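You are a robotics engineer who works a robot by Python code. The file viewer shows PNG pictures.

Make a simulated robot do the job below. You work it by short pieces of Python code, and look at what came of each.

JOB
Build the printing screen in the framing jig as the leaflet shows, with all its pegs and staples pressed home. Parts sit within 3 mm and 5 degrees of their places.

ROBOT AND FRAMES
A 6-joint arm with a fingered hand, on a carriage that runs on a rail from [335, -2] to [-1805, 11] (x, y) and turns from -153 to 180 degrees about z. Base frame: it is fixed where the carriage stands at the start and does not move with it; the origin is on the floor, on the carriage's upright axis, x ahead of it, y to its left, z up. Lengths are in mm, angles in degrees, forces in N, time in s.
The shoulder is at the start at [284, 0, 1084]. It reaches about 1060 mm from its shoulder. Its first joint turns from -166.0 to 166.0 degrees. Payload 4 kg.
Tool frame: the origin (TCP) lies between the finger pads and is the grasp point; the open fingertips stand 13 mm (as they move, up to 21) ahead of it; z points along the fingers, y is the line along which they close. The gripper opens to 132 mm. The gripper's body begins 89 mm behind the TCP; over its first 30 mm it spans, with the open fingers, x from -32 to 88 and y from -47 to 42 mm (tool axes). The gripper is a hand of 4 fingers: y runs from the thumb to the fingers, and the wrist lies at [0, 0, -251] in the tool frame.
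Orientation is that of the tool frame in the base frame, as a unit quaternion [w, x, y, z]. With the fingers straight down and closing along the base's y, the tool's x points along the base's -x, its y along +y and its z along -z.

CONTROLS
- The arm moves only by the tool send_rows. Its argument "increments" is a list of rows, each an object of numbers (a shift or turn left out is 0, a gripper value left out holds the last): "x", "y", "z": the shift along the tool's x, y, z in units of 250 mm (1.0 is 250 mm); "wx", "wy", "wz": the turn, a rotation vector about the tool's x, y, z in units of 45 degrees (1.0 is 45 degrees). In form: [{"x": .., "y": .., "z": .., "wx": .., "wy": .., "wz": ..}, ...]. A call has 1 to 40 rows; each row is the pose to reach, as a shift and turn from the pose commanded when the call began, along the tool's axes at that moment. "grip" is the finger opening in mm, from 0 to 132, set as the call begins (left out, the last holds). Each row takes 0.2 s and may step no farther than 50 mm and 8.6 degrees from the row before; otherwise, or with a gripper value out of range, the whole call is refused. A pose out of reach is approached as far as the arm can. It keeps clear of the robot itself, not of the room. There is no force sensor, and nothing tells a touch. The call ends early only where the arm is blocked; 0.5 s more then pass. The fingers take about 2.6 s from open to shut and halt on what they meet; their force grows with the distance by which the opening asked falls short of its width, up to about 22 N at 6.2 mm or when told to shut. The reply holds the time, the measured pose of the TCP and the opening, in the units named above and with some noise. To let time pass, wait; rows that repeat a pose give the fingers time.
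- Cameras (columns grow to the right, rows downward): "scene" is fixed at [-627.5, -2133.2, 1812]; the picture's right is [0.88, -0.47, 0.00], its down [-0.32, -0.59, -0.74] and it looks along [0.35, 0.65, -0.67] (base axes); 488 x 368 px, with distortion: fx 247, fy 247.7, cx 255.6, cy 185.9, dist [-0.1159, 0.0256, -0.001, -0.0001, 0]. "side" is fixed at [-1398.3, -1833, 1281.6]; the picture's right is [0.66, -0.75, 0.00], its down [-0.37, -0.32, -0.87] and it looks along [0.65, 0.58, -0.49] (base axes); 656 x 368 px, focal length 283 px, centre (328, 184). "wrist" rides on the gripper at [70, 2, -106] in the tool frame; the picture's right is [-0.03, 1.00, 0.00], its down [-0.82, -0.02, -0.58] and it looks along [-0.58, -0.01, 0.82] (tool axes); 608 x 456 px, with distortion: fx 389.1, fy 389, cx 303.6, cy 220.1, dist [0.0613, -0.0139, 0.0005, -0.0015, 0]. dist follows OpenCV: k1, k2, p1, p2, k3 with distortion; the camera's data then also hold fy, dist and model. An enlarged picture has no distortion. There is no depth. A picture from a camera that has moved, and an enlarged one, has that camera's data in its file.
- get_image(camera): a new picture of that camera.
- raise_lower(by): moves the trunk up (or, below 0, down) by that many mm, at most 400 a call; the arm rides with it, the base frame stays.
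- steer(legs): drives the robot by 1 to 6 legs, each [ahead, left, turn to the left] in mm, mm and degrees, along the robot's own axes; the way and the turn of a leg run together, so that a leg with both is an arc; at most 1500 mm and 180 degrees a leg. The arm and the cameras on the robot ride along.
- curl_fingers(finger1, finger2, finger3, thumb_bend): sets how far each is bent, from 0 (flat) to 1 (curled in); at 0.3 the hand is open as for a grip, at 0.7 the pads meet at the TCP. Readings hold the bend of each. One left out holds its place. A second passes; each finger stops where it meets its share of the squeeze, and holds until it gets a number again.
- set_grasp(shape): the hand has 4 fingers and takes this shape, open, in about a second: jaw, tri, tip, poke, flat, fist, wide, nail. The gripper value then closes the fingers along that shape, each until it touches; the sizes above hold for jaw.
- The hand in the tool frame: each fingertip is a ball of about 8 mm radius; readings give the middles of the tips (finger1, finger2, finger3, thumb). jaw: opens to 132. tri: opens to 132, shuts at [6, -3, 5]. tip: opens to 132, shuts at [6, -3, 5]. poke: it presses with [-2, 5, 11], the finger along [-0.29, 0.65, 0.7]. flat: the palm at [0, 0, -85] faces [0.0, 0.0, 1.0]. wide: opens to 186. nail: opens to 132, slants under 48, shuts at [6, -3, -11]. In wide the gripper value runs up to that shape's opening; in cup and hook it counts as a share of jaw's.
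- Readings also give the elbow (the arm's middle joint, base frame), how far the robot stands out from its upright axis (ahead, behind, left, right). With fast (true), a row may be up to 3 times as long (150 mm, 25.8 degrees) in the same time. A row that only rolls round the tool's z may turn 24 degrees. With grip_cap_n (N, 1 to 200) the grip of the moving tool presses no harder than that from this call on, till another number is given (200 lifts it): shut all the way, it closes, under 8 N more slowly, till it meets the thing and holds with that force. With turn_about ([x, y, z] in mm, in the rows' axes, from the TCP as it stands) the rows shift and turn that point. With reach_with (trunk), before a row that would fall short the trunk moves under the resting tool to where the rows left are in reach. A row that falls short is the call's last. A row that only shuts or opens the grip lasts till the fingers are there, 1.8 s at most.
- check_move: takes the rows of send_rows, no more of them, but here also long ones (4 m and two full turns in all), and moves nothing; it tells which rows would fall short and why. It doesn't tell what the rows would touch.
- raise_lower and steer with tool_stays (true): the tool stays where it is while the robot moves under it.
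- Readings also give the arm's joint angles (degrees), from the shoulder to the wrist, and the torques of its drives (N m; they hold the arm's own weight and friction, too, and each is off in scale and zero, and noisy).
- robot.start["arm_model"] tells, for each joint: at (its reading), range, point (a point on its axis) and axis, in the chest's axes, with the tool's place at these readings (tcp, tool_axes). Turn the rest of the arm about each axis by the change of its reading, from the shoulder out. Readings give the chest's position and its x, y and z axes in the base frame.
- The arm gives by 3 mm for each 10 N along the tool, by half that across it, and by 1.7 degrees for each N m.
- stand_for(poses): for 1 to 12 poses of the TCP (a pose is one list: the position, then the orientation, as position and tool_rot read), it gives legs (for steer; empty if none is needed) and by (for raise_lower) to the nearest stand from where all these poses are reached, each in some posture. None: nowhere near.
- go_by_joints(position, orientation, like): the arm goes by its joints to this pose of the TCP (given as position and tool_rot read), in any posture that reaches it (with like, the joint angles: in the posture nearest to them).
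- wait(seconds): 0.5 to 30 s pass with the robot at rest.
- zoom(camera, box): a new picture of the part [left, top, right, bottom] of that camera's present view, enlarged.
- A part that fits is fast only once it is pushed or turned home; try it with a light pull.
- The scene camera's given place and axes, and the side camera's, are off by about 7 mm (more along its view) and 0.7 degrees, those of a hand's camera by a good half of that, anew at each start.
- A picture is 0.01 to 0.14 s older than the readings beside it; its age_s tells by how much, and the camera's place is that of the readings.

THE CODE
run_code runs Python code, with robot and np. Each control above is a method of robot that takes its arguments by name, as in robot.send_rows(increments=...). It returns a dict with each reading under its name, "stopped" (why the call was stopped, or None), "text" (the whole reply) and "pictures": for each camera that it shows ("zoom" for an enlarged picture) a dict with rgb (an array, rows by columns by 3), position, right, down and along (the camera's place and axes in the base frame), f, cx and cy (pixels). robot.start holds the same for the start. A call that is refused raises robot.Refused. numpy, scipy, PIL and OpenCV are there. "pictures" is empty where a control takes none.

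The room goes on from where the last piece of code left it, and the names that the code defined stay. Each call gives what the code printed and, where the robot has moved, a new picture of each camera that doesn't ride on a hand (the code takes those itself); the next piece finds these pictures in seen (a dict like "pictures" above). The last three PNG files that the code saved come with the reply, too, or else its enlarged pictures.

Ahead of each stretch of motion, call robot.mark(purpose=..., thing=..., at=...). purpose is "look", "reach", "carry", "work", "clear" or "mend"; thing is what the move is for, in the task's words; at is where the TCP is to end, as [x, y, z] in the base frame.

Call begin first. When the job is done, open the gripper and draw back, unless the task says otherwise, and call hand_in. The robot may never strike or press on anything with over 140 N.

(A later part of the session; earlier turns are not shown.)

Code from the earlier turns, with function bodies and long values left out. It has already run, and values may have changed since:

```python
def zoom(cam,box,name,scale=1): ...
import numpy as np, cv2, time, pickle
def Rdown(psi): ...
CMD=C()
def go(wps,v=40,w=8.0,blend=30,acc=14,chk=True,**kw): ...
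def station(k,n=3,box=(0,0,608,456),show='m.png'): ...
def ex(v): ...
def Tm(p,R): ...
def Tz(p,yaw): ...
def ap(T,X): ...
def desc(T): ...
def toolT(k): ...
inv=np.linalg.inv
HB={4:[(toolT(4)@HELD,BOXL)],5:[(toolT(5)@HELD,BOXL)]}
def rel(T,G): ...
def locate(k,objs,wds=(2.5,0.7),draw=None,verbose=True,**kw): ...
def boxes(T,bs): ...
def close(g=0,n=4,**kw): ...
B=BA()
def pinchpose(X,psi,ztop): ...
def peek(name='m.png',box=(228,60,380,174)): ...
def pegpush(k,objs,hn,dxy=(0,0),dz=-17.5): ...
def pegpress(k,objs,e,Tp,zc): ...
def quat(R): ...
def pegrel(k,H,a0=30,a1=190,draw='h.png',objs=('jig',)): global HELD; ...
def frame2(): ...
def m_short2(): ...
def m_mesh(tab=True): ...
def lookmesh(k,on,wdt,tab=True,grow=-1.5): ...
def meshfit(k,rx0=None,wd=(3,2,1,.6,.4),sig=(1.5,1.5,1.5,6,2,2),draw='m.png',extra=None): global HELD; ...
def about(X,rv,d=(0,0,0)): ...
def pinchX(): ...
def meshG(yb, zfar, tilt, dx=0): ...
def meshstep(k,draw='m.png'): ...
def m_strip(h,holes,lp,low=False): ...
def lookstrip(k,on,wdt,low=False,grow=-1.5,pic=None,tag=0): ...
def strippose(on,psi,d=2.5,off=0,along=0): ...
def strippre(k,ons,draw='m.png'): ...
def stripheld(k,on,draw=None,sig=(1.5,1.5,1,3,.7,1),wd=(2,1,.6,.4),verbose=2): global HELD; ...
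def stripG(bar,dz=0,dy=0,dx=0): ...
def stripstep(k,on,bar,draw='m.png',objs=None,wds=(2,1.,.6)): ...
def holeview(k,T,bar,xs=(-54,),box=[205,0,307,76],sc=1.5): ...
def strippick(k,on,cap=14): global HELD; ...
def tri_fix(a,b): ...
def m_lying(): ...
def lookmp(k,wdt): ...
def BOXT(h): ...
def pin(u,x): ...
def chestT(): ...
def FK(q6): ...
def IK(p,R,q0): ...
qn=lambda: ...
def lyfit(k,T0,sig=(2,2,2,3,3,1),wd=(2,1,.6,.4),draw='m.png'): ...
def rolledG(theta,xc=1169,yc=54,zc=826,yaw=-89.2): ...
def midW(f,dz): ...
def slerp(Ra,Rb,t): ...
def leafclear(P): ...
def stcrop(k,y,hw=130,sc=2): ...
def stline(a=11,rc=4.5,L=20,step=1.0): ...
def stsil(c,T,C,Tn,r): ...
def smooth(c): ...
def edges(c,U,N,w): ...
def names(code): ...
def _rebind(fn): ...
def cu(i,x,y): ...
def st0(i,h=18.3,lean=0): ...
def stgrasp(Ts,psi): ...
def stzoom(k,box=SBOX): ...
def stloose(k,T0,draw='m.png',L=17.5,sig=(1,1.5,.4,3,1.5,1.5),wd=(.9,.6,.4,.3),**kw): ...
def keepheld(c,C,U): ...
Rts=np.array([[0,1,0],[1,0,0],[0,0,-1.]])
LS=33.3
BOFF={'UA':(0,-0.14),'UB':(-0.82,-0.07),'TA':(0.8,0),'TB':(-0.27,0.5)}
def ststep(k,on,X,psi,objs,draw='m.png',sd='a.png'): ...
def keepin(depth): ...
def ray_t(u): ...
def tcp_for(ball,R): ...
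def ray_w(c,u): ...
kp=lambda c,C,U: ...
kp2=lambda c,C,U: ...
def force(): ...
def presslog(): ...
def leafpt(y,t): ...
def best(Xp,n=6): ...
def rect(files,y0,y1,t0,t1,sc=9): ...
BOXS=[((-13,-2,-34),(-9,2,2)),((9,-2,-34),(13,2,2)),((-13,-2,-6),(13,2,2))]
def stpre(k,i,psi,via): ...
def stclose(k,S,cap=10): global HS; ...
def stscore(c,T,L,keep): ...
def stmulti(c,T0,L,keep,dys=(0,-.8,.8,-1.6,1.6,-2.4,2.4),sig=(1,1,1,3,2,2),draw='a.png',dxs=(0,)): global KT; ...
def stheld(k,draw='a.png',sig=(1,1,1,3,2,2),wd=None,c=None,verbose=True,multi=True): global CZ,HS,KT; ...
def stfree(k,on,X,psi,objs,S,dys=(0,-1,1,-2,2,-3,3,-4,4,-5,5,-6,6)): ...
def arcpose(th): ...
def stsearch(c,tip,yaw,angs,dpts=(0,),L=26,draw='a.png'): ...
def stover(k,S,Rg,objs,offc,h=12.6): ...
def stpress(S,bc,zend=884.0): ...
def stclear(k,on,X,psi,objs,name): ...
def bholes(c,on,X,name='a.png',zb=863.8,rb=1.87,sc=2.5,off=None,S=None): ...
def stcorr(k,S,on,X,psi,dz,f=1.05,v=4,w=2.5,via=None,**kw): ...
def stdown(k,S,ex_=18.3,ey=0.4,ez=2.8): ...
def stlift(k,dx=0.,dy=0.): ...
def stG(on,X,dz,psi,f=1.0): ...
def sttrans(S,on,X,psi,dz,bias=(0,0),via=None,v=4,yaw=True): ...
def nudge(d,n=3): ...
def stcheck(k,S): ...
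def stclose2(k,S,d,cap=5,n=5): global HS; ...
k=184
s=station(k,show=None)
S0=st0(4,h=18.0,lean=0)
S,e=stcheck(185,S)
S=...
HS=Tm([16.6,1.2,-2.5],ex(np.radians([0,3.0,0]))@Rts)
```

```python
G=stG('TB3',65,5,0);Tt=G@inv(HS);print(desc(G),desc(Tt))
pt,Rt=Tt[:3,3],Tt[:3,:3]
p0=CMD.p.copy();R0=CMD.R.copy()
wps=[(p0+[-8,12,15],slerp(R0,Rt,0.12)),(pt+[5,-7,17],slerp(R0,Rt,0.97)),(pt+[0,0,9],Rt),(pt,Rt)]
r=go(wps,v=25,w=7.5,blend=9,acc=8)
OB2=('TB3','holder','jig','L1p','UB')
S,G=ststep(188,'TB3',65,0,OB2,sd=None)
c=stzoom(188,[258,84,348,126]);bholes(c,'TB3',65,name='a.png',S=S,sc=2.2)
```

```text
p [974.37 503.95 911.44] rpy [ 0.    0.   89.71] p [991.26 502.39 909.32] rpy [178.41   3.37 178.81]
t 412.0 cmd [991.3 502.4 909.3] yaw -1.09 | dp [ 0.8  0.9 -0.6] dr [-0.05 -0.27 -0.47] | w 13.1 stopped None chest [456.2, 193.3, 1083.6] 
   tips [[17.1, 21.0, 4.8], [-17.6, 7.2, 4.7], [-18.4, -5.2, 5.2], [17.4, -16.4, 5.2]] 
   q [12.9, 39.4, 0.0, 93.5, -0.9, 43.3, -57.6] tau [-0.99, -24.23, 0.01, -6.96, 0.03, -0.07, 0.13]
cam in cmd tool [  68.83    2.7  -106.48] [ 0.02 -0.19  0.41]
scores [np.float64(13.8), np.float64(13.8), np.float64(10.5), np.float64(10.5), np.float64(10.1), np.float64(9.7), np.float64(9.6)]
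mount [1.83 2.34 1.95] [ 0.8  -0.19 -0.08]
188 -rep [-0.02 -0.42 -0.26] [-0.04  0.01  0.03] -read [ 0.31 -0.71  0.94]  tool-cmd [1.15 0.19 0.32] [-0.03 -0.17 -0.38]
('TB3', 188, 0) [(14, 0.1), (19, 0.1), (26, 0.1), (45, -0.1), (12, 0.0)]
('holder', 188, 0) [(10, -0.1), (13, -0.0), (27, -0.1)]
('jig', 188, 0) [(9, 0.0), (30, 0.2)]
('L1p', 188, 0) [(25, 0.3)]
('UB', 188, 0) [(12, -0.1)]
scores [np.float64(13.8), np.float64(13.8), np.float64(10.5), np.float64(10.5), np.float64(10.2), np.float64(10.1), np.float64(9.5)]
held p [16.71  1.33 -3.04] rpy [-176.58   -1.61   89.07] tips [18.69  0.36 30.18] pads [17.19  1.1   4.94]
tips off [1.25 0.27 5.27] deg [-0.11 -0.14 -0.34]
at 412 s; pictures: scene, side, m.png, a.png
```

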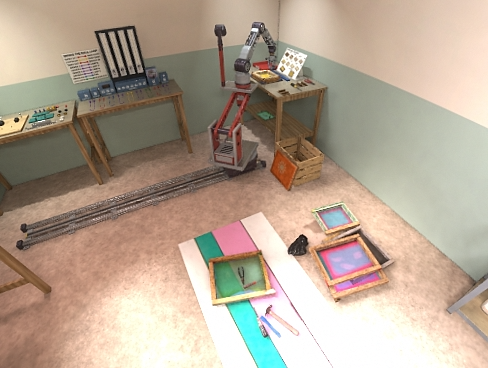

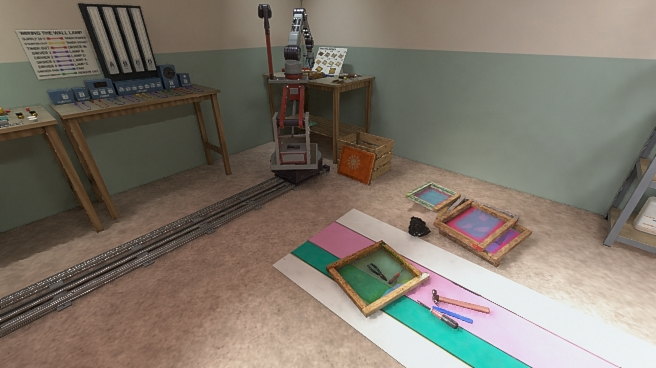

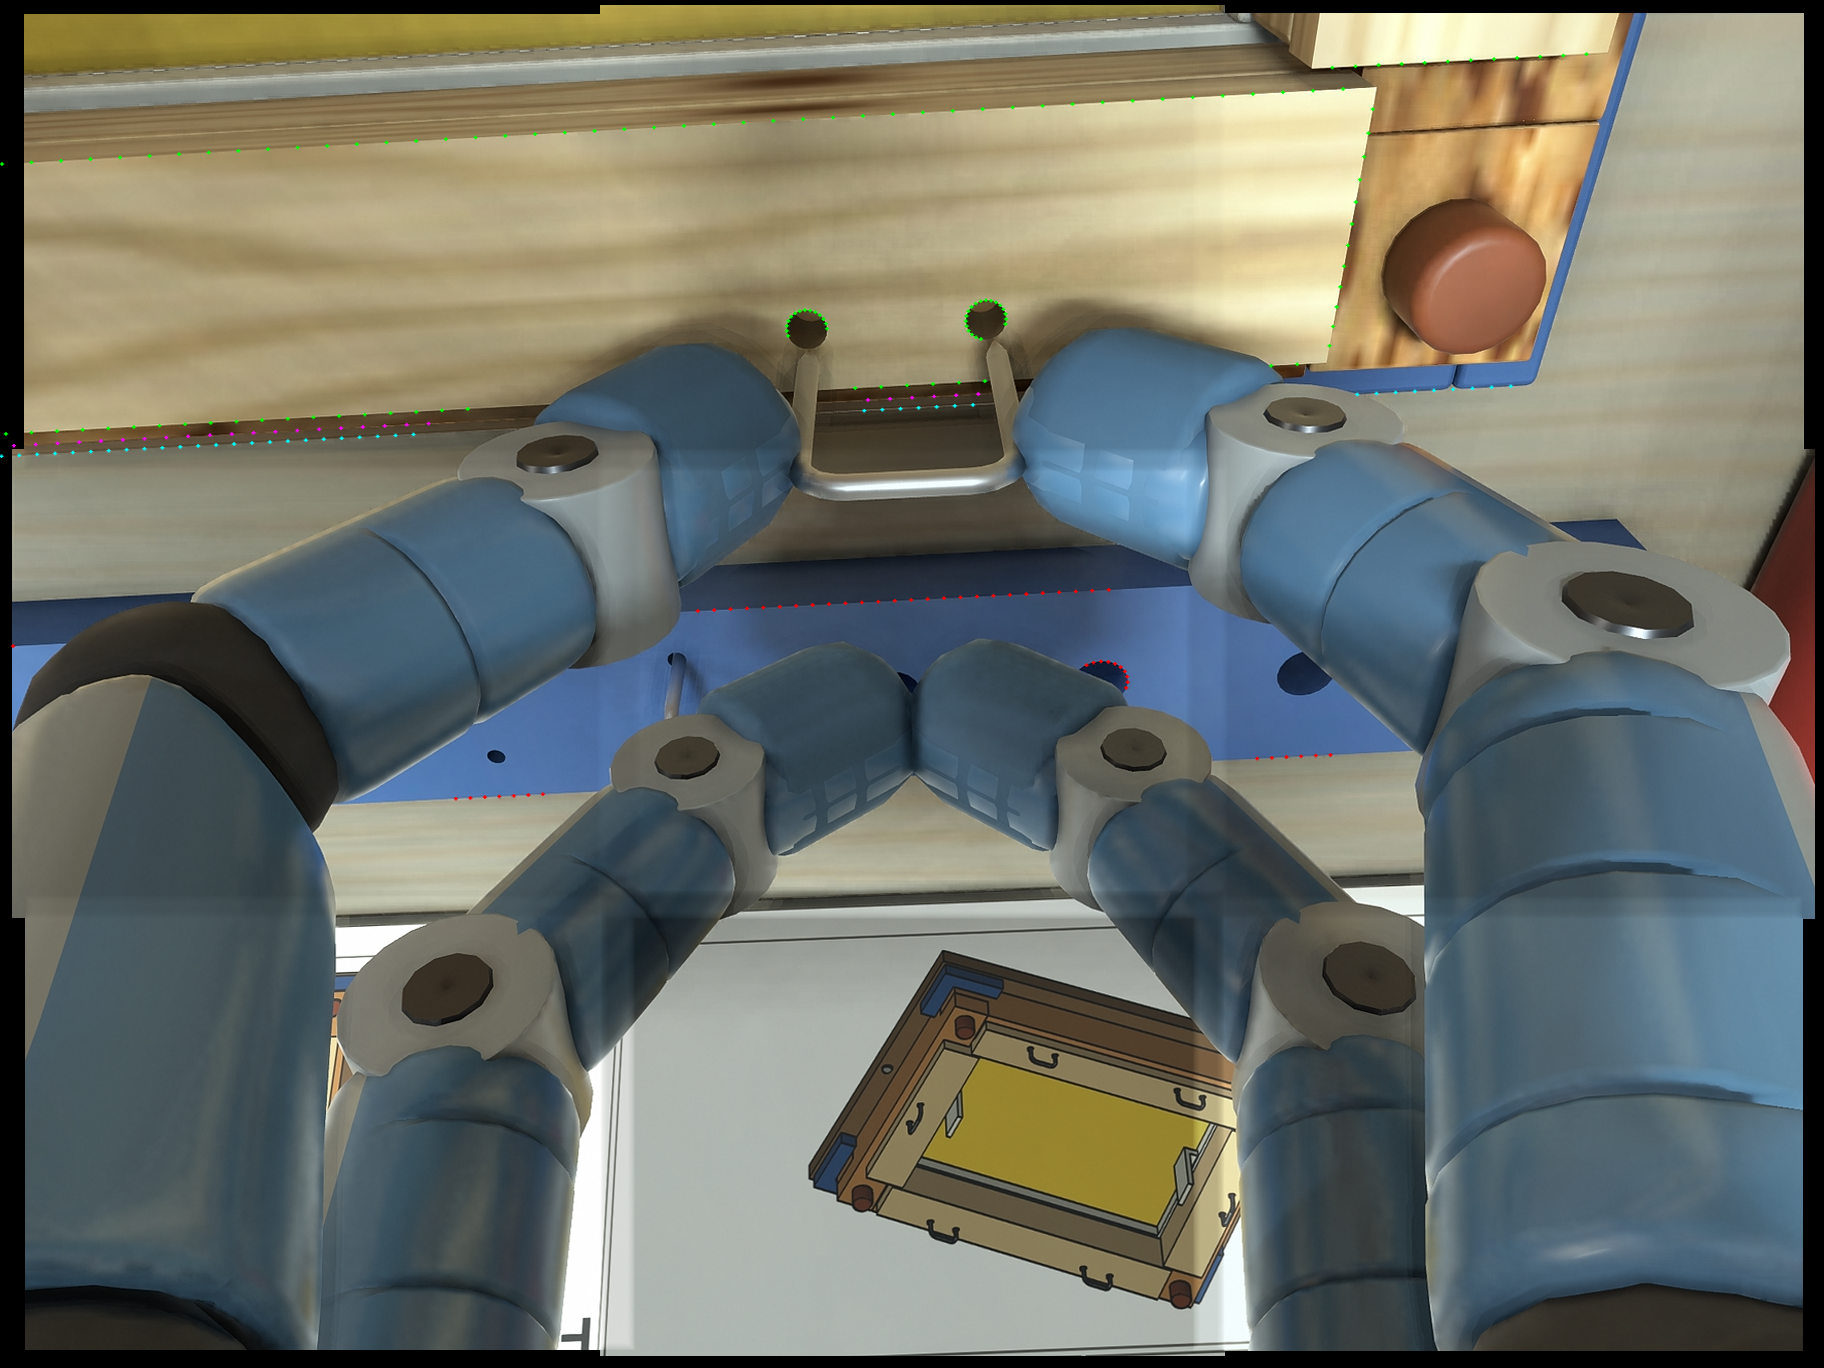

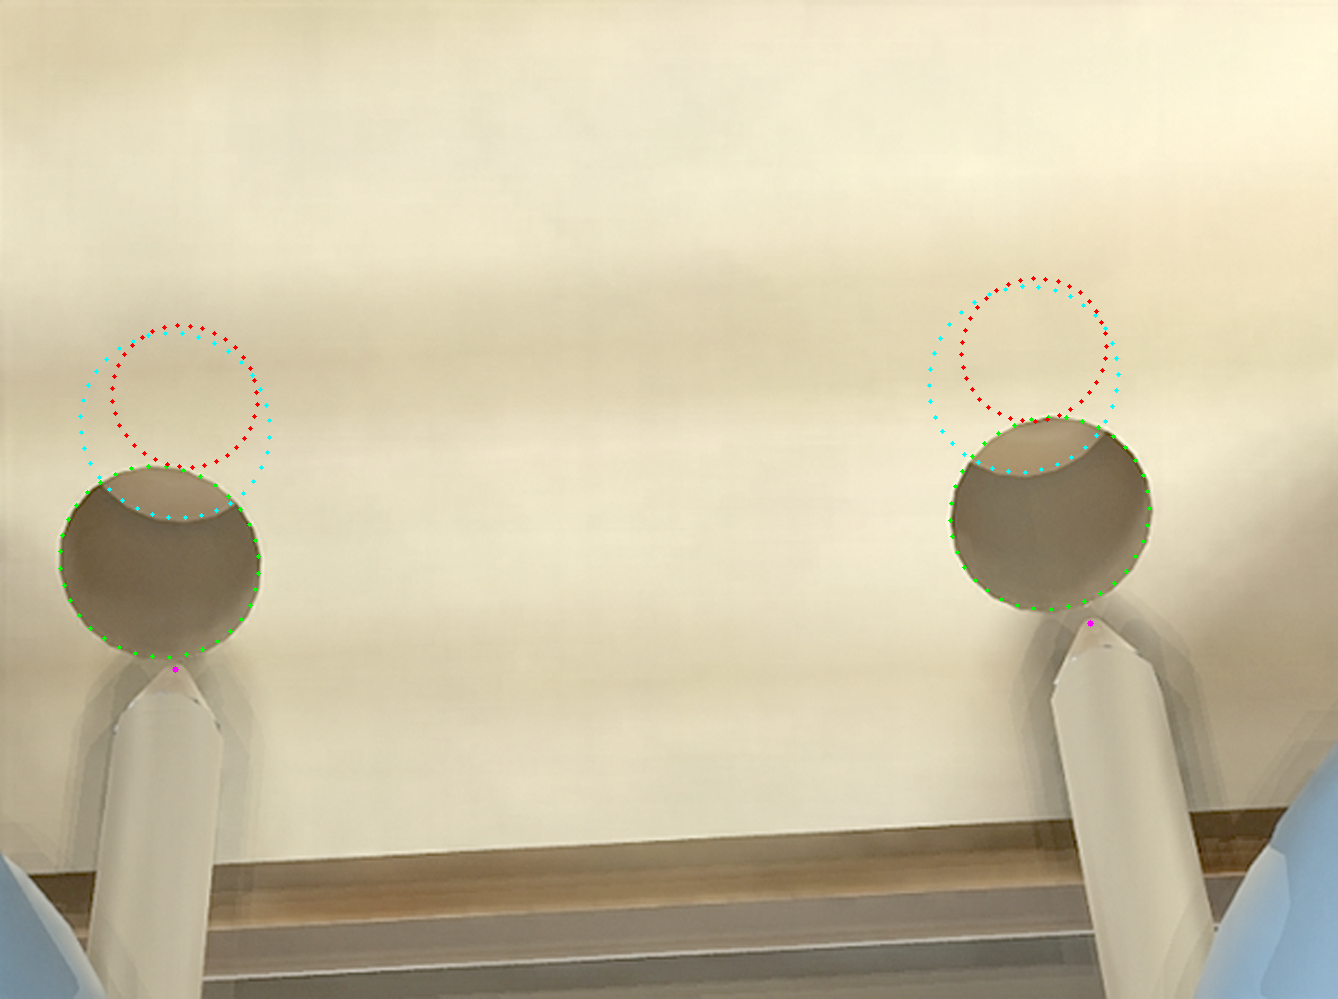

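```python
print([ (ap(B.obj['L1p']['T'],[x,0,0])).round(2) for x in (65,-65)], ap(B.obj['TB3']['T'],[65,0,0]).round(2))
HS0=HS.copy()
r=sttrans(S,'TB3',65,0,-3.0,bias=(0.4,0.1),via=5,v=3)
def ststep2(k,on,X,psi,objs,box=[258,90,348,132]):
    S,G=ststep(k,on,X,psi,objs,draw=None,sd=None);O=Tz([0,0,-LS],0)
    S0=toolT(k)@HS0;print('tips if unmoved',rel(S0@O,G@O))
    c=stzoom(k,box);bholes(c,on,X,name='a.png',S=S0,sc=1.6);return S,S0,G
S,S0,G=ststep2(189,'TB3',65,0,OB2)
```

```text
[array([974.15, 503.89, 863.89]), array([973.43, 373.89, 863.85])] [975.06 503.65 873.11]
t 413.1 cmd [990.4 502.3 901. ] yaw -0.76 | dp [0.2 1.8 1.3] dr [-0.18 -0.17 -0.24] | w 13.2 stopped None chest [456.2, 193.3, 1083.6] 
   tips [[17.1, 21.0, 4.8], [-17.6, 7.2, 4.7], [-18.4, -5.2, 5.2], [17.4, -16.4, 5.2]] 
   q [12.8, 39.9, 0.0, 93.9, -0.8, 42.4, -58.0] tau [-0.97, -24.47, 0.13, -7.35, -0.03, -0.05, 0.11]
cam in cmd tool [  69.65    2.02 -106.82] [ 0.02 -0.12  0.33]
scores [np.float64(14.0), np.float64(14.0), np.float64(11.3), np.float64(10.5), np.float64(10.5), np.float64(10.4), np.float64(9.9)]
mount [1.83 2.34 1.96] [ 0.8  -0.19 -0.08]
189 -rep [0.8  0.76 0.46] [-0.01 -0.03  0.08] -read [ 0.89 -0.86  0.03]  tool-cmd [1.07 0.93 1.28] [-0.01 -0.14 -0.25]
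('TB3', 189, 0) [(2, 0.1), (7, 0.1), (19, 0.1), (44, -0.0), (12, -0.0)]
('holder', 189, 0) [(8, -0.5), (12, 0.1), (21, -0.0)]
('jig', 189, 0) [(6, 0.0)]
('L1p', 189, 0) [(16, -0.3)]
('UB', 189, 0) [(2, -0.3), (2, 0.1), (12, -0.1)]
scores [np.float64(14.0), np.float64(14.0), np.float64(11.4), np.float64(10.5), np.float64(10.5), np.float64(10.3), np.float64(9.9)]
held p [16.79  1.21 -3.31] rpy [-176.87   -1.17   88.99] tips [18.59  0.5  29.93] pads [17.22  1.04  4.68]
tips off [ 0.4   0.92 -1.77] deg [ 0.35 -0.42  0.25]
tips if unmoved off [ 0.31  0.8  -2.03] deg [-0.09 -0.11  0.13]
at 413 s; pictures: scene, side, a.png
```

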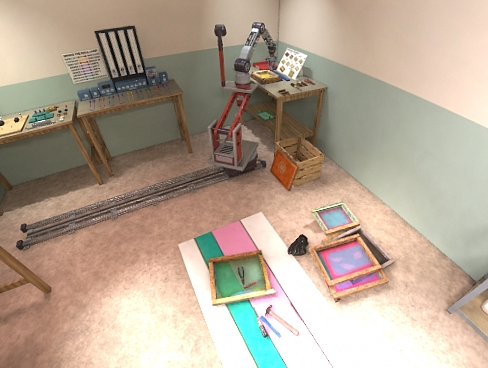

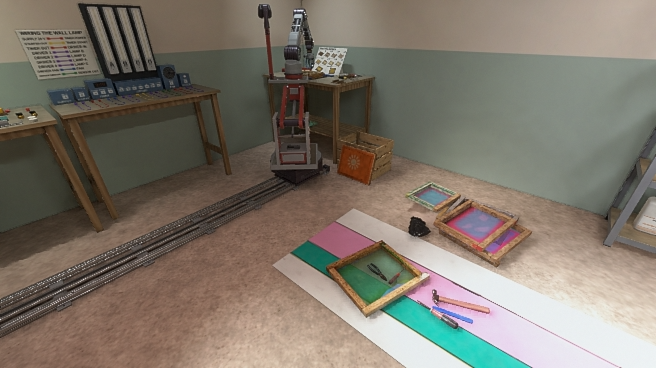

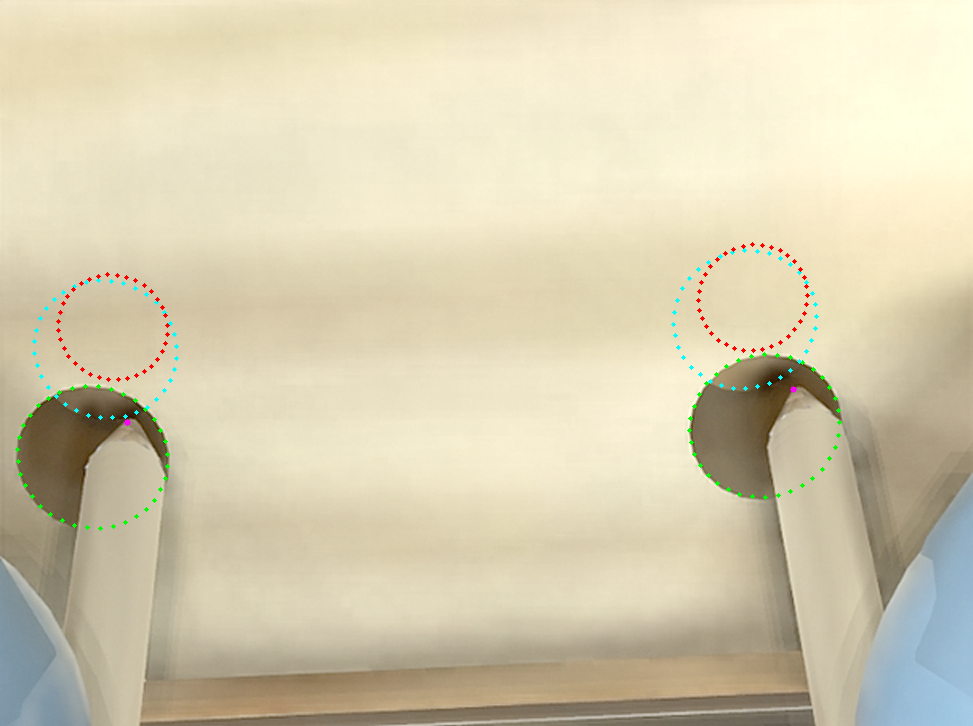

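```python
BOFF['TB3']=(-0.85,0.25)
r=nudge([-0.5,-0.7,-2.3],3)
S,S0,G=ststep2(190,'TB3',65,0,OB2)
```

```text
t 413.9 cmd [989.9 501.6 898.7] yaw -0.76 | dp [0.8 0.6 0.1] dr [-0.18 -0.17 -0.24] | w 13.5 stopped None chest [456.2, 193.2, 1083.6] 
   tips [[17.1, 21.0, 4.8], [-17.6, 7.2, 4.7], [-18.4, -5.2, 5.2], [17.4, -16.4, 5.2]] 
   q [12.9, 40.1, 0.0, 94.1, -0.8, 42.0, -58.1] tau [-0.64, -24.89, 0.22, -7.09, 0.04, -0.07, 0.05]
cam in cmd tool [  70.28    2.8  -106.43] [ 0.02 -0.11  0.26]
scores [np.float64(14.0), np.float64(14.0), np.float64(13.1), np.float64(13.0), np.float64(10.6), np.float64(10.4), np.float64(10.4)]
mount [1.83 2.34 1.96] [ 0.8  -0.18 -0.09]
190 -rep [ 1.17 -0.28  0.18] [-0.   -0.04  0.02] -read [0.06 0.1  0.55]  tool-cmd [0.85 0.69 0.6 ] [-0.01 -0.14 -0.24]
('TB3', 190, 0) [(8, 0.2), (13, 0.0), (44, -0.0), (11, 0.0)]
('holder', 190, 0) [(9, -0.4), (12, 0.1), (19, 0.1)]
('jig', 190, 0) [(5, 0.0)]
('L1p', 190, 0) [(15, -2.0)]
('UB', 190, 0) [(2, -0.2), (2, 0.1), (12, -0.1)]
scores [np.float64(14.0), np.float64(14.0), np.float64(13.0), np.float64(13.0), np.float64(10.5), np.float64(10.4), np.float64(10.4)]
held p [16.75  0.97 -3.52] rpy [-176.96   -0.32   88.9 ] tips [18.51  0.75 29.74] pads [17.17  0.92  4.47]
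tips off [-0.04  0.27 -4.54] deg [ 1.18 -0.51  0.39]
tips if unmoved off [-0.2  -0.1  -5.01] deg [-0.09 -0.11  0.14]
at 414 s; pictures: scene, side, a.png
```

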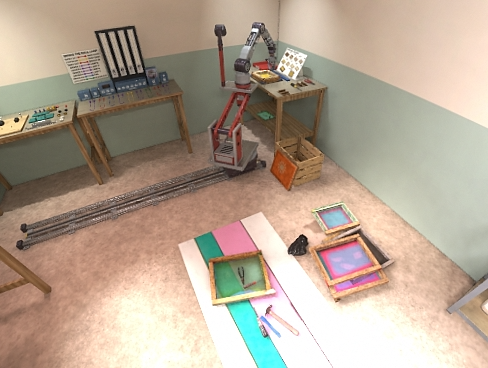

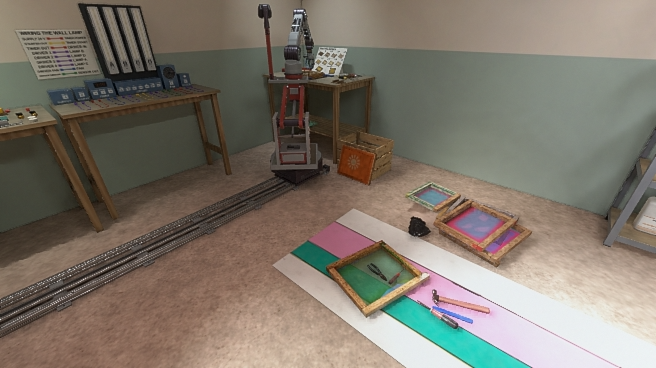

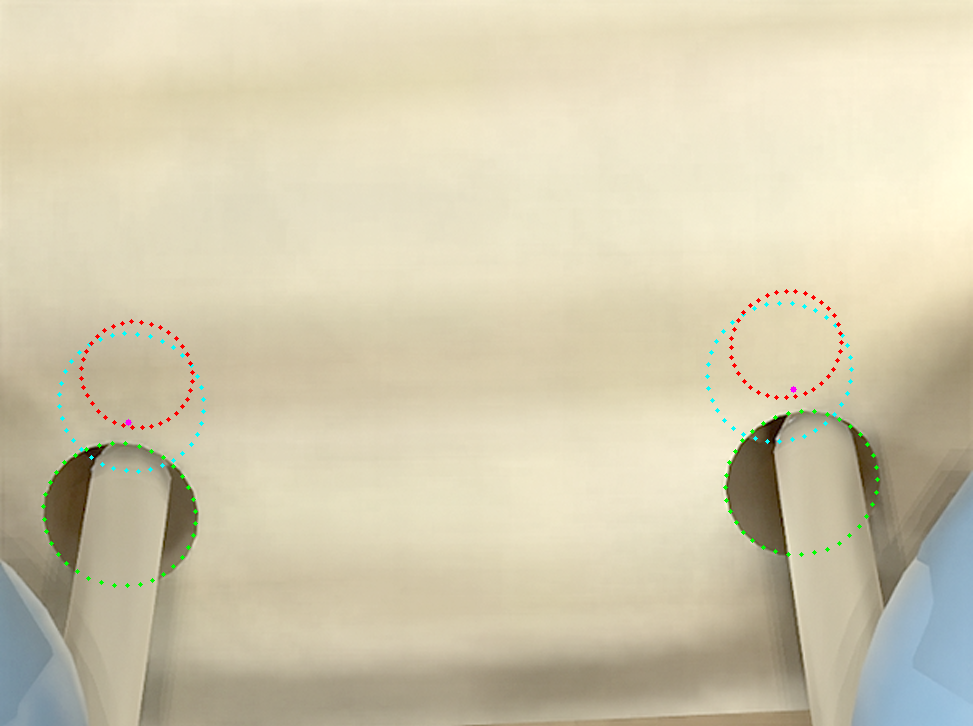

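```python
r=nudge([0.0,0.15,-3.4],2)
S,S0,G=ststep2(191,'TB3',65,0,OB2)
```

```text
t 414.7 cmd [989.9 501.8 895.3] yaw -0.76 | dp [0.1 1.6 1.5] dr [-0.18 -0.17 -0.24] | w 13.6 stopped None chest [456.2, 193.2, 1083.6] 
   tips [[17.6, 19.6, 5.2], [-17.6, 7.2, 4.7], [-18.4, -5.2, 5.2], [17.4, -16.4, 5.2]] 
   q [12.8, 40.2, 0.0, 94.3, -0.8, 41.7, -58.0] tau [-0.42, -23.76, 0.14, -7.3, 0.04, -0.01, 0.04]
cam in cmd tool [  70.14    1.11 -108.47] [ 0.09 -0.1   0.24]
scores [np.float64(14.0), np.float64(14.0), np.float64(12.8), np.float64(10.6), np.float64(10.0), np.float64(10.0), np.float64(9.0)]
mount [1.83 2.35 1.97] [ 0.8  -0.19 -0.08]
191 -rep [ 0.12  1.77 -0.57] [ 0.06 -0.03  0.  ] -read [-0.33 -0.67  0.37]  tool-cmd [-0.25  0.97  1.82] [-0.02 -0.11 -0.25]
('TB3', 191, 0) [(12, -0.1), (43, -0.0), (10, 0.0)]
('holder', 191, 0) [(9, -0.4), (13, 0.2), (19, 0.1)]
('jig', 191, 0) [(4, 0.1)]
('L1p', 191, 0) [(13, -0.6)]
('UB', 191, 0) [(2, -0.5), (3, 0.1), (12, -0.1)]
scores [np.float64(14.0), np.float64(14.0), np.float64(12.4), np.float64(10.6), np.float64(10.5), np.float64(10.0), np.float64(10.0)]
held p [17.15  1.   -4.56] rpy [179.75  -1.05  89.28] tips [17.    0.4  28.73] pads [17.11  0.86  3.44]
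tips off [ 0.29  0.29 -5.64] deg [ 0.46 -3.75 -0.05]
tips if unmoved off [-1.31  0.33 -7.2 ] deg [-0.1  -0.09  0.14]
at 415 s; pictures: scene, side, a.png
```

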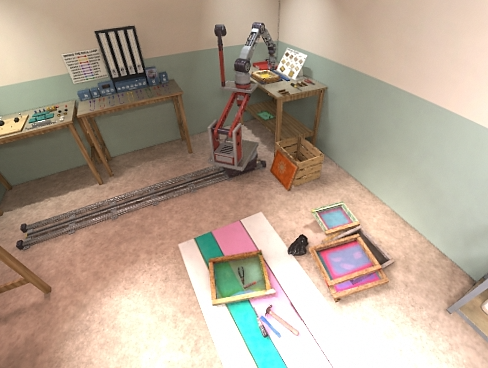

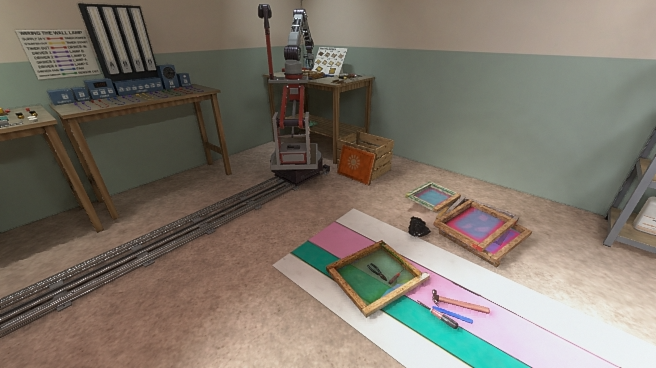

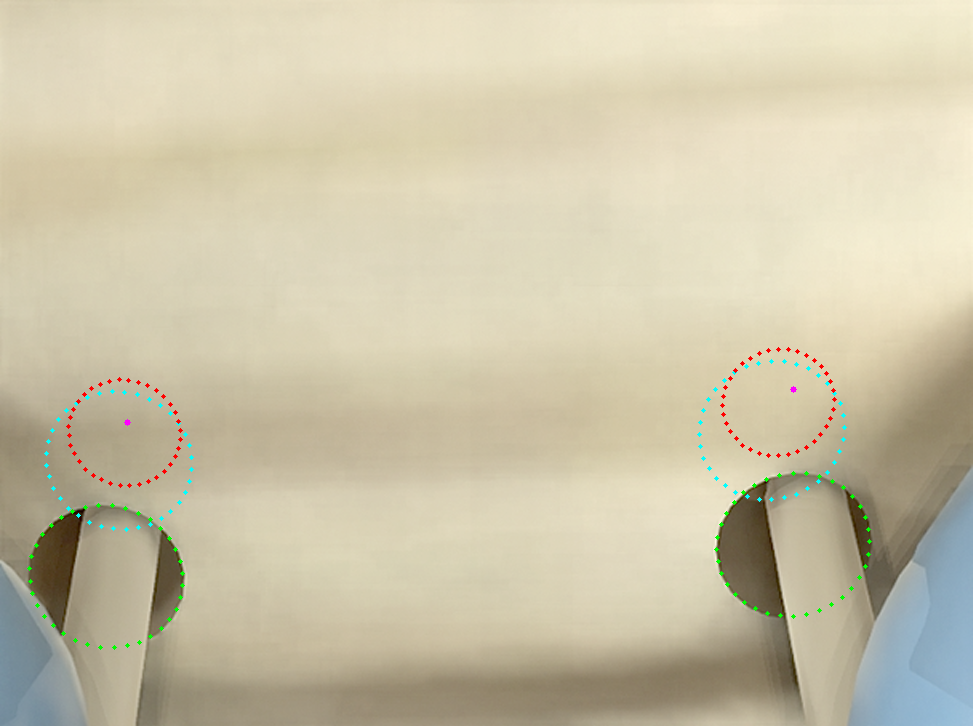

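```python
r=nudge([1.2,-0.1,-1.2],2)
S,S0,G=ststep2(192,'TB3',65,0,OB2)
```

```text
t 415.2 cmd [991.1 501.7 894.1] yaw -0.76 | dp [-0.9  0.9  1.4] dr [-0.18 -0.17 -0.24] | w 13.4 stopped None chest [456.2, 193.3, 1083.6] 
   tips [[17.6, 19.6, 5.2], [-17.6, 7.2, 4.7], [-18.4, -5.2, 5.2], [17.4, -16.4, 5.2]] 
   q [12.9, 40.4, 0.0, 94.2, -0.8, 41.6, -58.1] tau [-0.64, -23.53, 0.16, -6.45, 0.01, 0.09, 0.02]
cam in cmd tool [  70.28    1.29 -107.78] [-0.02 -0.19  0.25]
scores [np.float64(14.0), np.float64(14.0), np.float64(11.7), np.float64(10.7), np.float64(10.1), np.float64(10.0), np.float64(9.6)]
mount [1.84 2.35 1.97] [ 0.8  -0.19 -0.08]
192 -rep [ 0.09  1.2  -0.24] [0.01 0.01 0.02] -read [ 0.63 -0.23  0.17]  tool-cmd [-0.29  0.71  1.52] [ 0.04 -0.17 -0.23]
('TB3', 192, 0) [(13, 0.2), (43, -0.0), (11, -0.0)]
('holder', 192, 0) [(9, -0.2), (13, 0.0), (20, -0.0)]
('jig', 192, 0) [(5, -0.0)]
('L1p', 192, 0) [(13, -0.3)]
('UB', 192, 0) [(2, 0.0), (2, 0.2), (12, -0.1)]
scores [np.float64(14.0), np.float64(14.0), np.float64(11.3), np.float64(10.2), np.float64(10.1), np.float64(10.1), np.float64(10.1)]
held p [16.45  0.97 -4.92] rpy [-177.06   -0.25   89.31] tips [18.15  0.81 28.33] pads [16.86  0.93  3.07]
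tips off [ 0.3   0.39 -6.81] deg [ 1.33 -0.62 -0.01]
tips if unmoved off [-0.12  0.01 -8.71] deg [-0.05 -0.14  0.15]
at 415 s; pictures: scene, side, a.png
```

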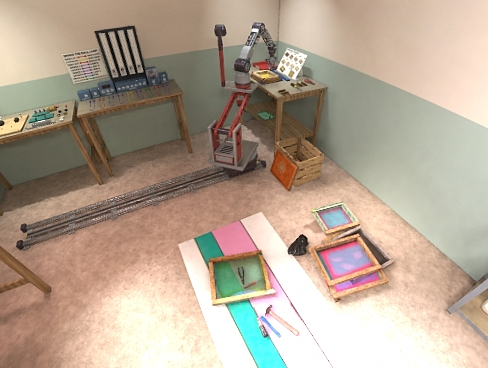

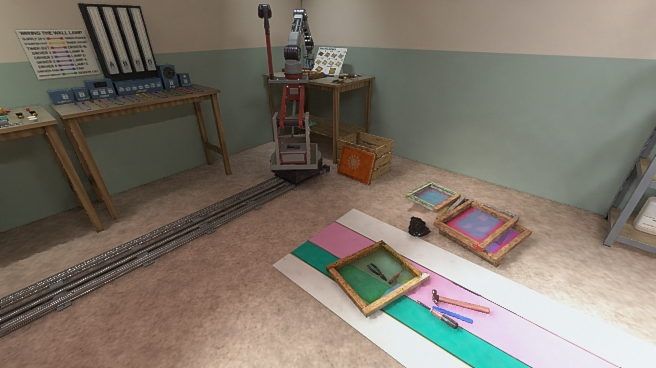

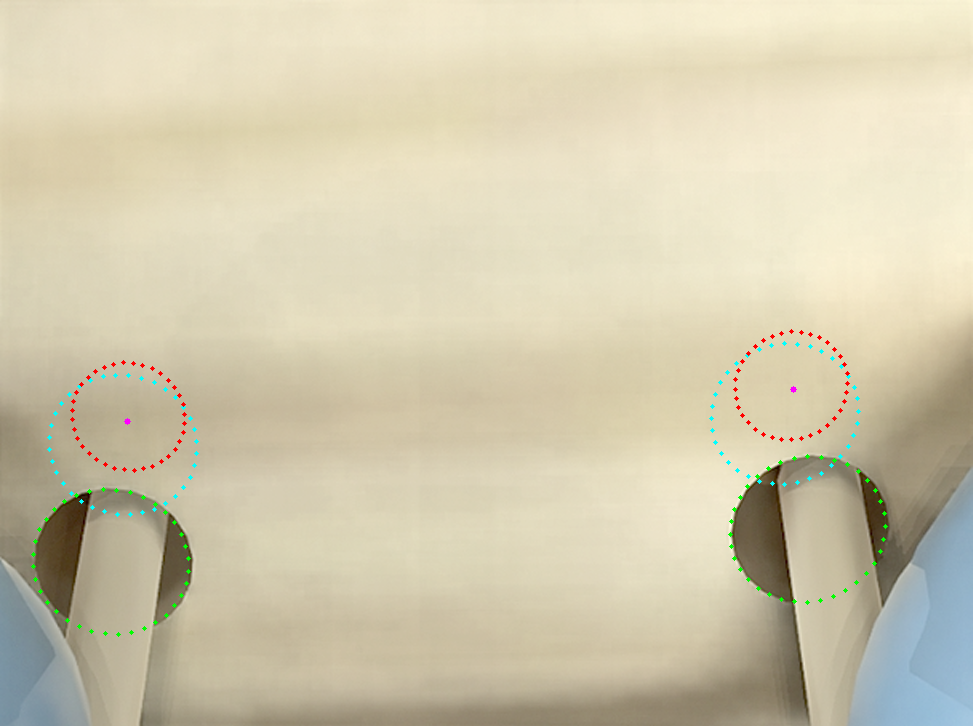

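```python
robot.mark(purpose='clear',thing='staple 5',at=[float(v) for v in CMD.p])
r=close(32,n=1)
S,G=stfree(193,'TB3',65,0,OB2,S)
```

```text
t 416.9 cmd [991.1 501.7 894.1] yaw -0.76 | dp [ 0.2  0.9 -0.5] dr [-0.18 -0.17 -0.24] | w 33.2 stopped None chest [456.2, 193.3, 1083.5] 
   tips [[18.4, 24.5, 4.9], [-18.1, 24.0, 5.9], [-18.4, -23.8, 4.9], [18.0, -23.6, 5.1]] 
   q [12.9, 40.4, 0.0, 94.3, -0.8, 41.5, -58.1] tau [-0.87, -24.71, -0.07, -7.19, -0.04, 0.06, 0.08]
cam in cmd tool [  71.17    2.34 -106.6 ] [-0.03 -0.29  0.3 ]
scores [13.8, 11.0, 10.9, 10.8, 9.8, 9.8] crown [974.57 503.55 899.35] tips off [ 0.28  0.44 -7.04] deg [1.36 0.18 0.01]
at 417 s; pictures: scene, side, a.png
```

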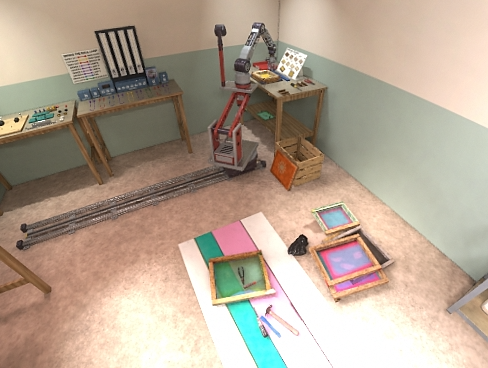

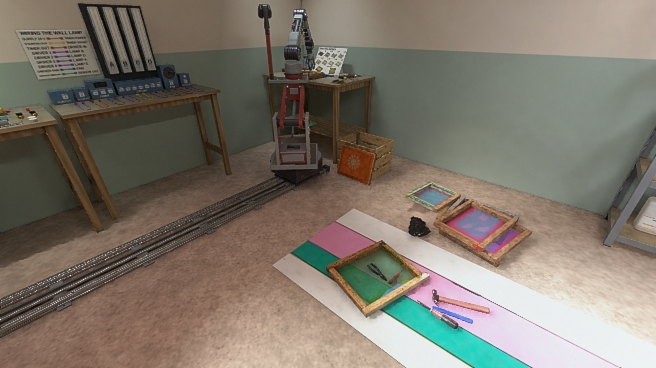

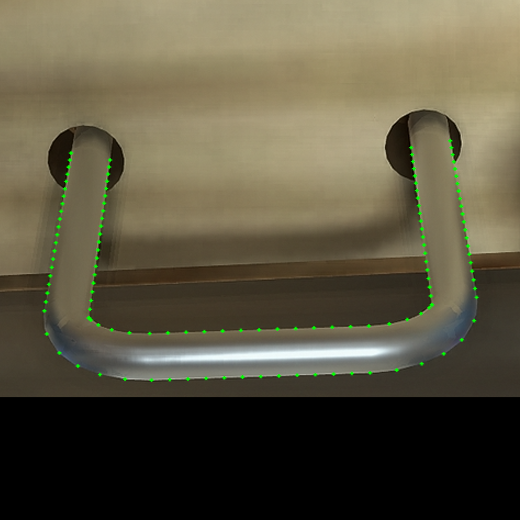

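```python
robot.mark(purpose='reach',thing='staple 5',at=[992.5,503.,918.])
bc=stover(194,S,Rdown(0),OB2,np.array([-0.1,0.7,0.]),h=13.2)
pz=zoom('wrist',[226,70,374,181],'a.png',scale=1)
```

```text
t 419.8 cmd [992.7 502.4 917.8] yaw -0.00 | dp [ 0.6 -0.1  0.6] dr [ 0.   -0.23 -0.34] | w 0.0 stopped None chest [456.2, 193.3, 1083.5] 
   tips [[17.5, 5.4, 4.9], [-17.3, 6.4, 4.4], [-18.4, -5.0, 4.8], [17.8, -5.3, 5.0]] 
   q [13.1, 40.5, 0.0, 89.6, -0.3, 49.8, -59.4] tau [-0.97, -25.13, 0.15, -7.73, -0.02, 0.12, 0.1]
cam in cmd tool [  69.97    1.65 -105.65] [ 0.05 -0.21  0.34]
balls [975.31 502.55 913.01] minus crown [ 0.74 -1.01 13.66]
at 420 s; pictures: scene, side, a.png
```

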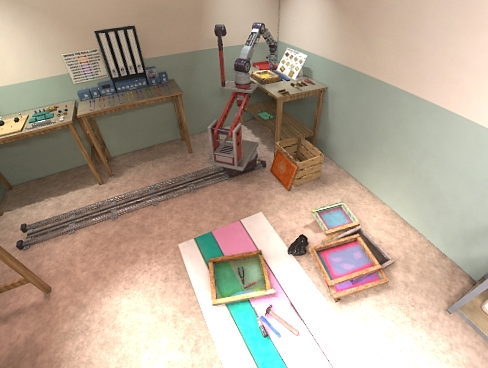

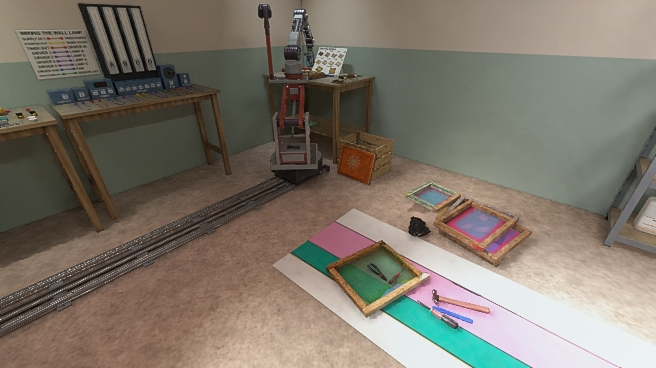

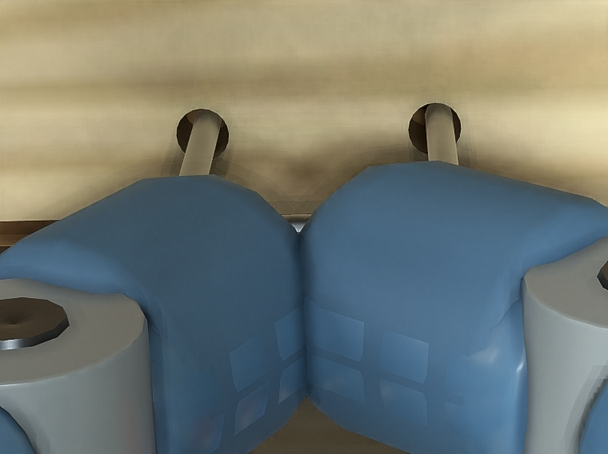

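```python
robot.mark(purpose='work',thing='staple 5',at=[992.6,503.2,896.])
p1=CMD.p+[-0.1,0.7,0]
r=go([(np.r_[p1[:2],914.5],CMD.R),(np.r_[p1[:2],902.5],CMD.R)],v=3,w=3,acc=3,blend=1);presslog()
k=195;s=station(k,show=None);B.add_station(k,s);HB[k]=boxes(S,BOXS)
locate(k,OB2,wds=(2,1,.5),draw=None,verbose=False)
print(ap(toolT(k),[18.15,0.2,5.3]).round(2))
pz=zoom('wrist',[226,70,374,181],'a.png',scale=1)
```

```text
t 421.3 cmd [992.6 503.1 902.5] yaw -0.00 | dp [0.2 0.1 3.2] dr [ 0.11 -0.11 -0.34] | w 0.0 stopped None chest [456.0, 193.2, 1083.6] 
   tips [[17.5, 5.4, 4.9], [-17.7, 4.8, 5.4], [-18.2, -5.6, 3.9], [18.0, -3.3, 4.0]] 
   q [13.1, 41.7, 0.0, 89.7, -0.1, 48.5, -59.5] tau [0.03, -21.85, 0.2, -5.92, -0.29, -0.11, 0.01]
   cmd 902.5 read 905.7 tau -21.9
cam in cmd tool [  68.57    1.85 -108.3 ] [ 0.07 -0.15  0.52]
[974.98 504.06 899.97]
at 421 s; pictures: scene, side, a.png
```

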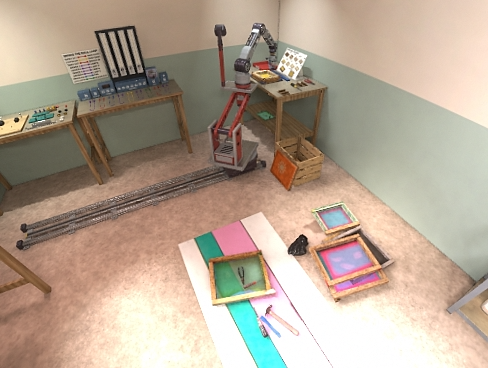

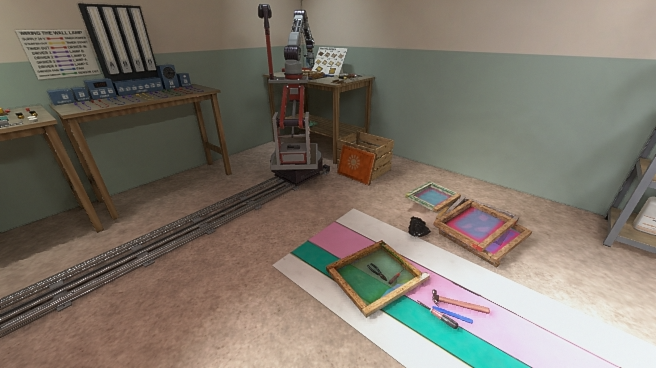

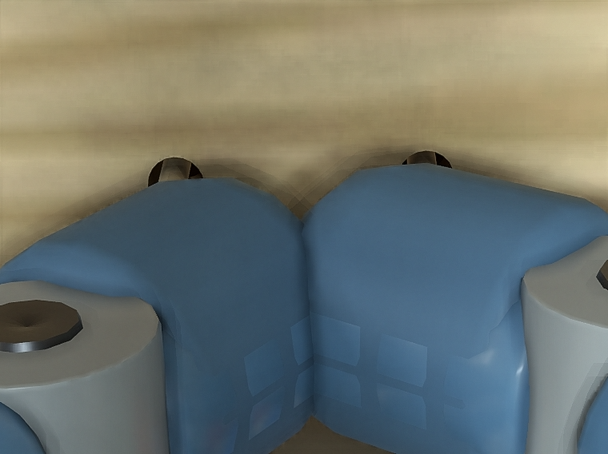

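```python
p1=CMD.p+[-0.5,0,0]
r=go([(np.r_[p1[:2],883.],CMD.R)],v=3.5,w=3,acc=3);presslog()
```

```text
t 422.8 cmd [992.1 503.1 883. ] yaw -0.00 | dp [ 0.6  1.5 13.3] dr [ 0.    0.23 -0.34] | w 0.0 stopped None chest [454.6, 192.3, 1085.3] 
   tips [[18.5, 6.6, 4.4], [-17.7, 4.8, 5.4], [-18.2, -5.6, 3.9], [18.0, -3.3, 4.0]] 
   q [13.1, 42.6, 0.0, 89.5, 0.1, 48.1, -59.7] tau [-1.03, -9.23, 0.22, -1.11, 0.1, -1.43, 0.12]
   cmd 883.0 read 896.3 tau -9.2
at 423 s; pictures: scene, side
```

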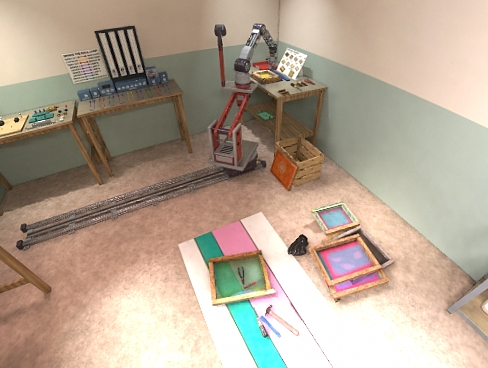

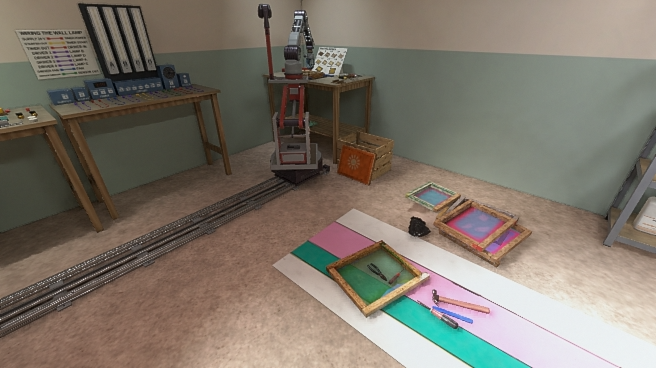

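```python
robot.mark(purpose='clear',thing='staple 5',at=[998.1,503.1,910.])
S=stclear(196,'TB3',65,0,OB2,'s5')
print(desc(B.obj['UB']['T']),desc(B.obj['S1p']['T']))
```

```text
t 424.7 cmd [998.1 503.1 910. ] yaw -0.00 | dp [ 0.6 -0.4  0.9] dr [ 0.   -0.23 -0.46] | w 33.5 stopped None chest [455.6, 193.5, 1085.4] 
   tips [[18.3, 25.0, 5.3], [-18.1, 25.3, 5.9], [-18.5, -25.1, 5.1], [18.5, -25.6, 6.0]] 
   q [13.3, 41.6, 0.0, 88.9, -0.3, 49.4, -59.5] tau [-0.95, -25.46, 0.26, -7.45, -0.07, 0.12, 0.11]
cam in cmd tool [  70.97    2.45 -106.7 ] [ 0.14 -0.27  0.43]
mount [1.85 2.35 1.97] [ 0.8  -0.19 -0.08]
196 -rep [ 0.14  0.01 -0.33] [0.04 0.03 0.05] -read [-1.33  0.67 -0.43]  tool-cmd [-0.7   0.32  0.47] [-0.09 -0.24 -0.38]
('TB3', 196, 0) [(9, 0.0), (11, 0.0), (31, 0.0), (46, -0.1), (12, -0.1)]
('holder', 196, 0) [(24, -0.3), (4, -0.2), (19, -0.1), (35, -0.1)]
('jig', 196, 0) [(16, 0.2), (5, 0.3), (32, 0.4)]
('L1p', 196, 0) [(31, -0.1)]
('UB', 196, 0) [(12, -0.1)]
scores [np.float64(13.4), np.float64(11.9), np.float64(10.3), np.float64(8.9), np.float64(8.9)]
s5 p [974.32 503.65 884.65] rpy [-0.24  0.15 89.71]
p [869.76 575.04 873.01] rpy [ -0.     0.01 179.49] p [869.04 574.97 863.94] rpy [ -0.     0.01 179.54]
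at 425 s; pictures: scene, side, a.png
```

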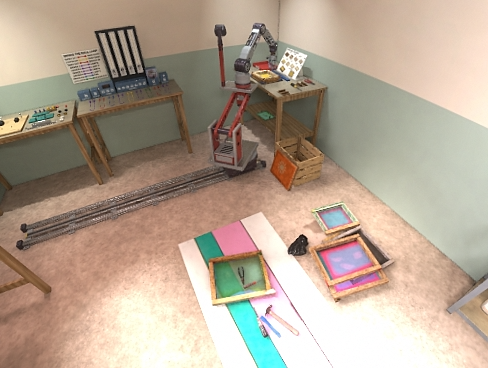

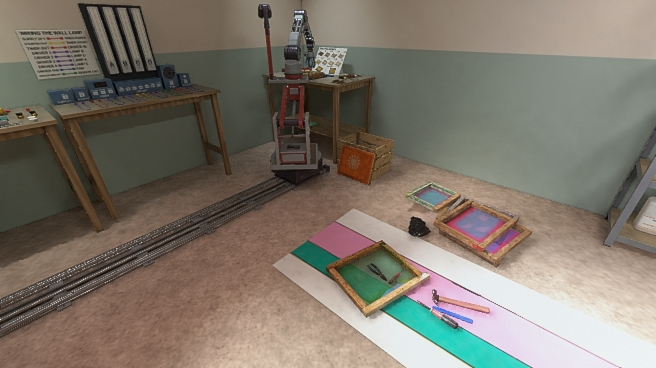

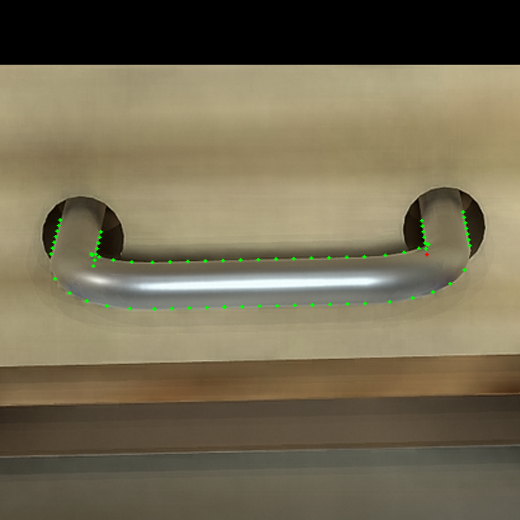

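```python
robot.mark(purpose='reach',thing='staple 6',at=[1063.6,477.,851.])
p0=CMD.p.copy();R0=CMD.R.copy()
S0=st0(5,h=18.0,lean=2);pg,Rg=stgrasp(S0,89.6);print(pg)
r=go([(p0+[10,-4,5],slerp(R0,Rg,0.12)),(np.r_[pg[0]-6,pg[1]+2,914.],slerp(R0,Rg,0.95)),(pg+[0,0,34],Rg),(pg+[0,0,16],Rg)],v=30,w=8,blend=12,acc=9,grip=36)
k=197;s=station(k,show=None);B.add_station(k,s)
locate(k,('holder','jig'),draw='a.png')
S=stloose(k,S0)
```

```text
[1063.79  476.88  851.73]
t 428.2 cmd [1063.8  476.9  867.7] yaw 89.60 | dp [0.5 1.  0.5] dr [-0.24 -0.4  -0.25] | w 34.7 stopped None chest [455.6, 193.5, 1085.5] 
   tips [[17.4, 26.0, 5.7], [-18.9, 26.3, 5.4], [-18.3, -26.5, 5.4], [17.4, -25.4, 5.8]] 
   q [18.1, 50.4, 0.0, 78.3, -0.4, 51.0, -154.1] tau [-0.97, -28.38, -0.05, -7.31, -0.11, -0.01, 0.15]
cam in cmd tool [  71.09    0.7  -107.17] [0.3  0.29 0.16]
mount [1.84 2.36 1.97] [ 0.8  -0.19 -0.08]
197 -rep [-0.27  1.46  0.26] [ 0.08 -0.01  0.02] -read [ 0.75 -1.34  0.51]  tool-cmd [ 1.25 -0.33  0.98] [-0.21 -0.3  -0.15]
('holder', 197, 0) [(24, -0.6), (24, -0.4), (24, -0.3), (24, -0.2), (59, -0.0), (50, 0.0), (13, -0.4)]
('jig', 197, 0) [(3, -0.2), (5, 0.2)]
p [1063.34  459.37  854.93] rpy [-2.07  0.03 -0.29] shape [11.    5.    1.27] n 98 med 0.017 sd [0.02 0.06 0.13 0.28 0.11 0.08]
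in tool p [17.16  1.62 13.83] rpy [178.14  -0.34 -90.26]
at 428 s; pictures: scene, side, a.png, m.png
```

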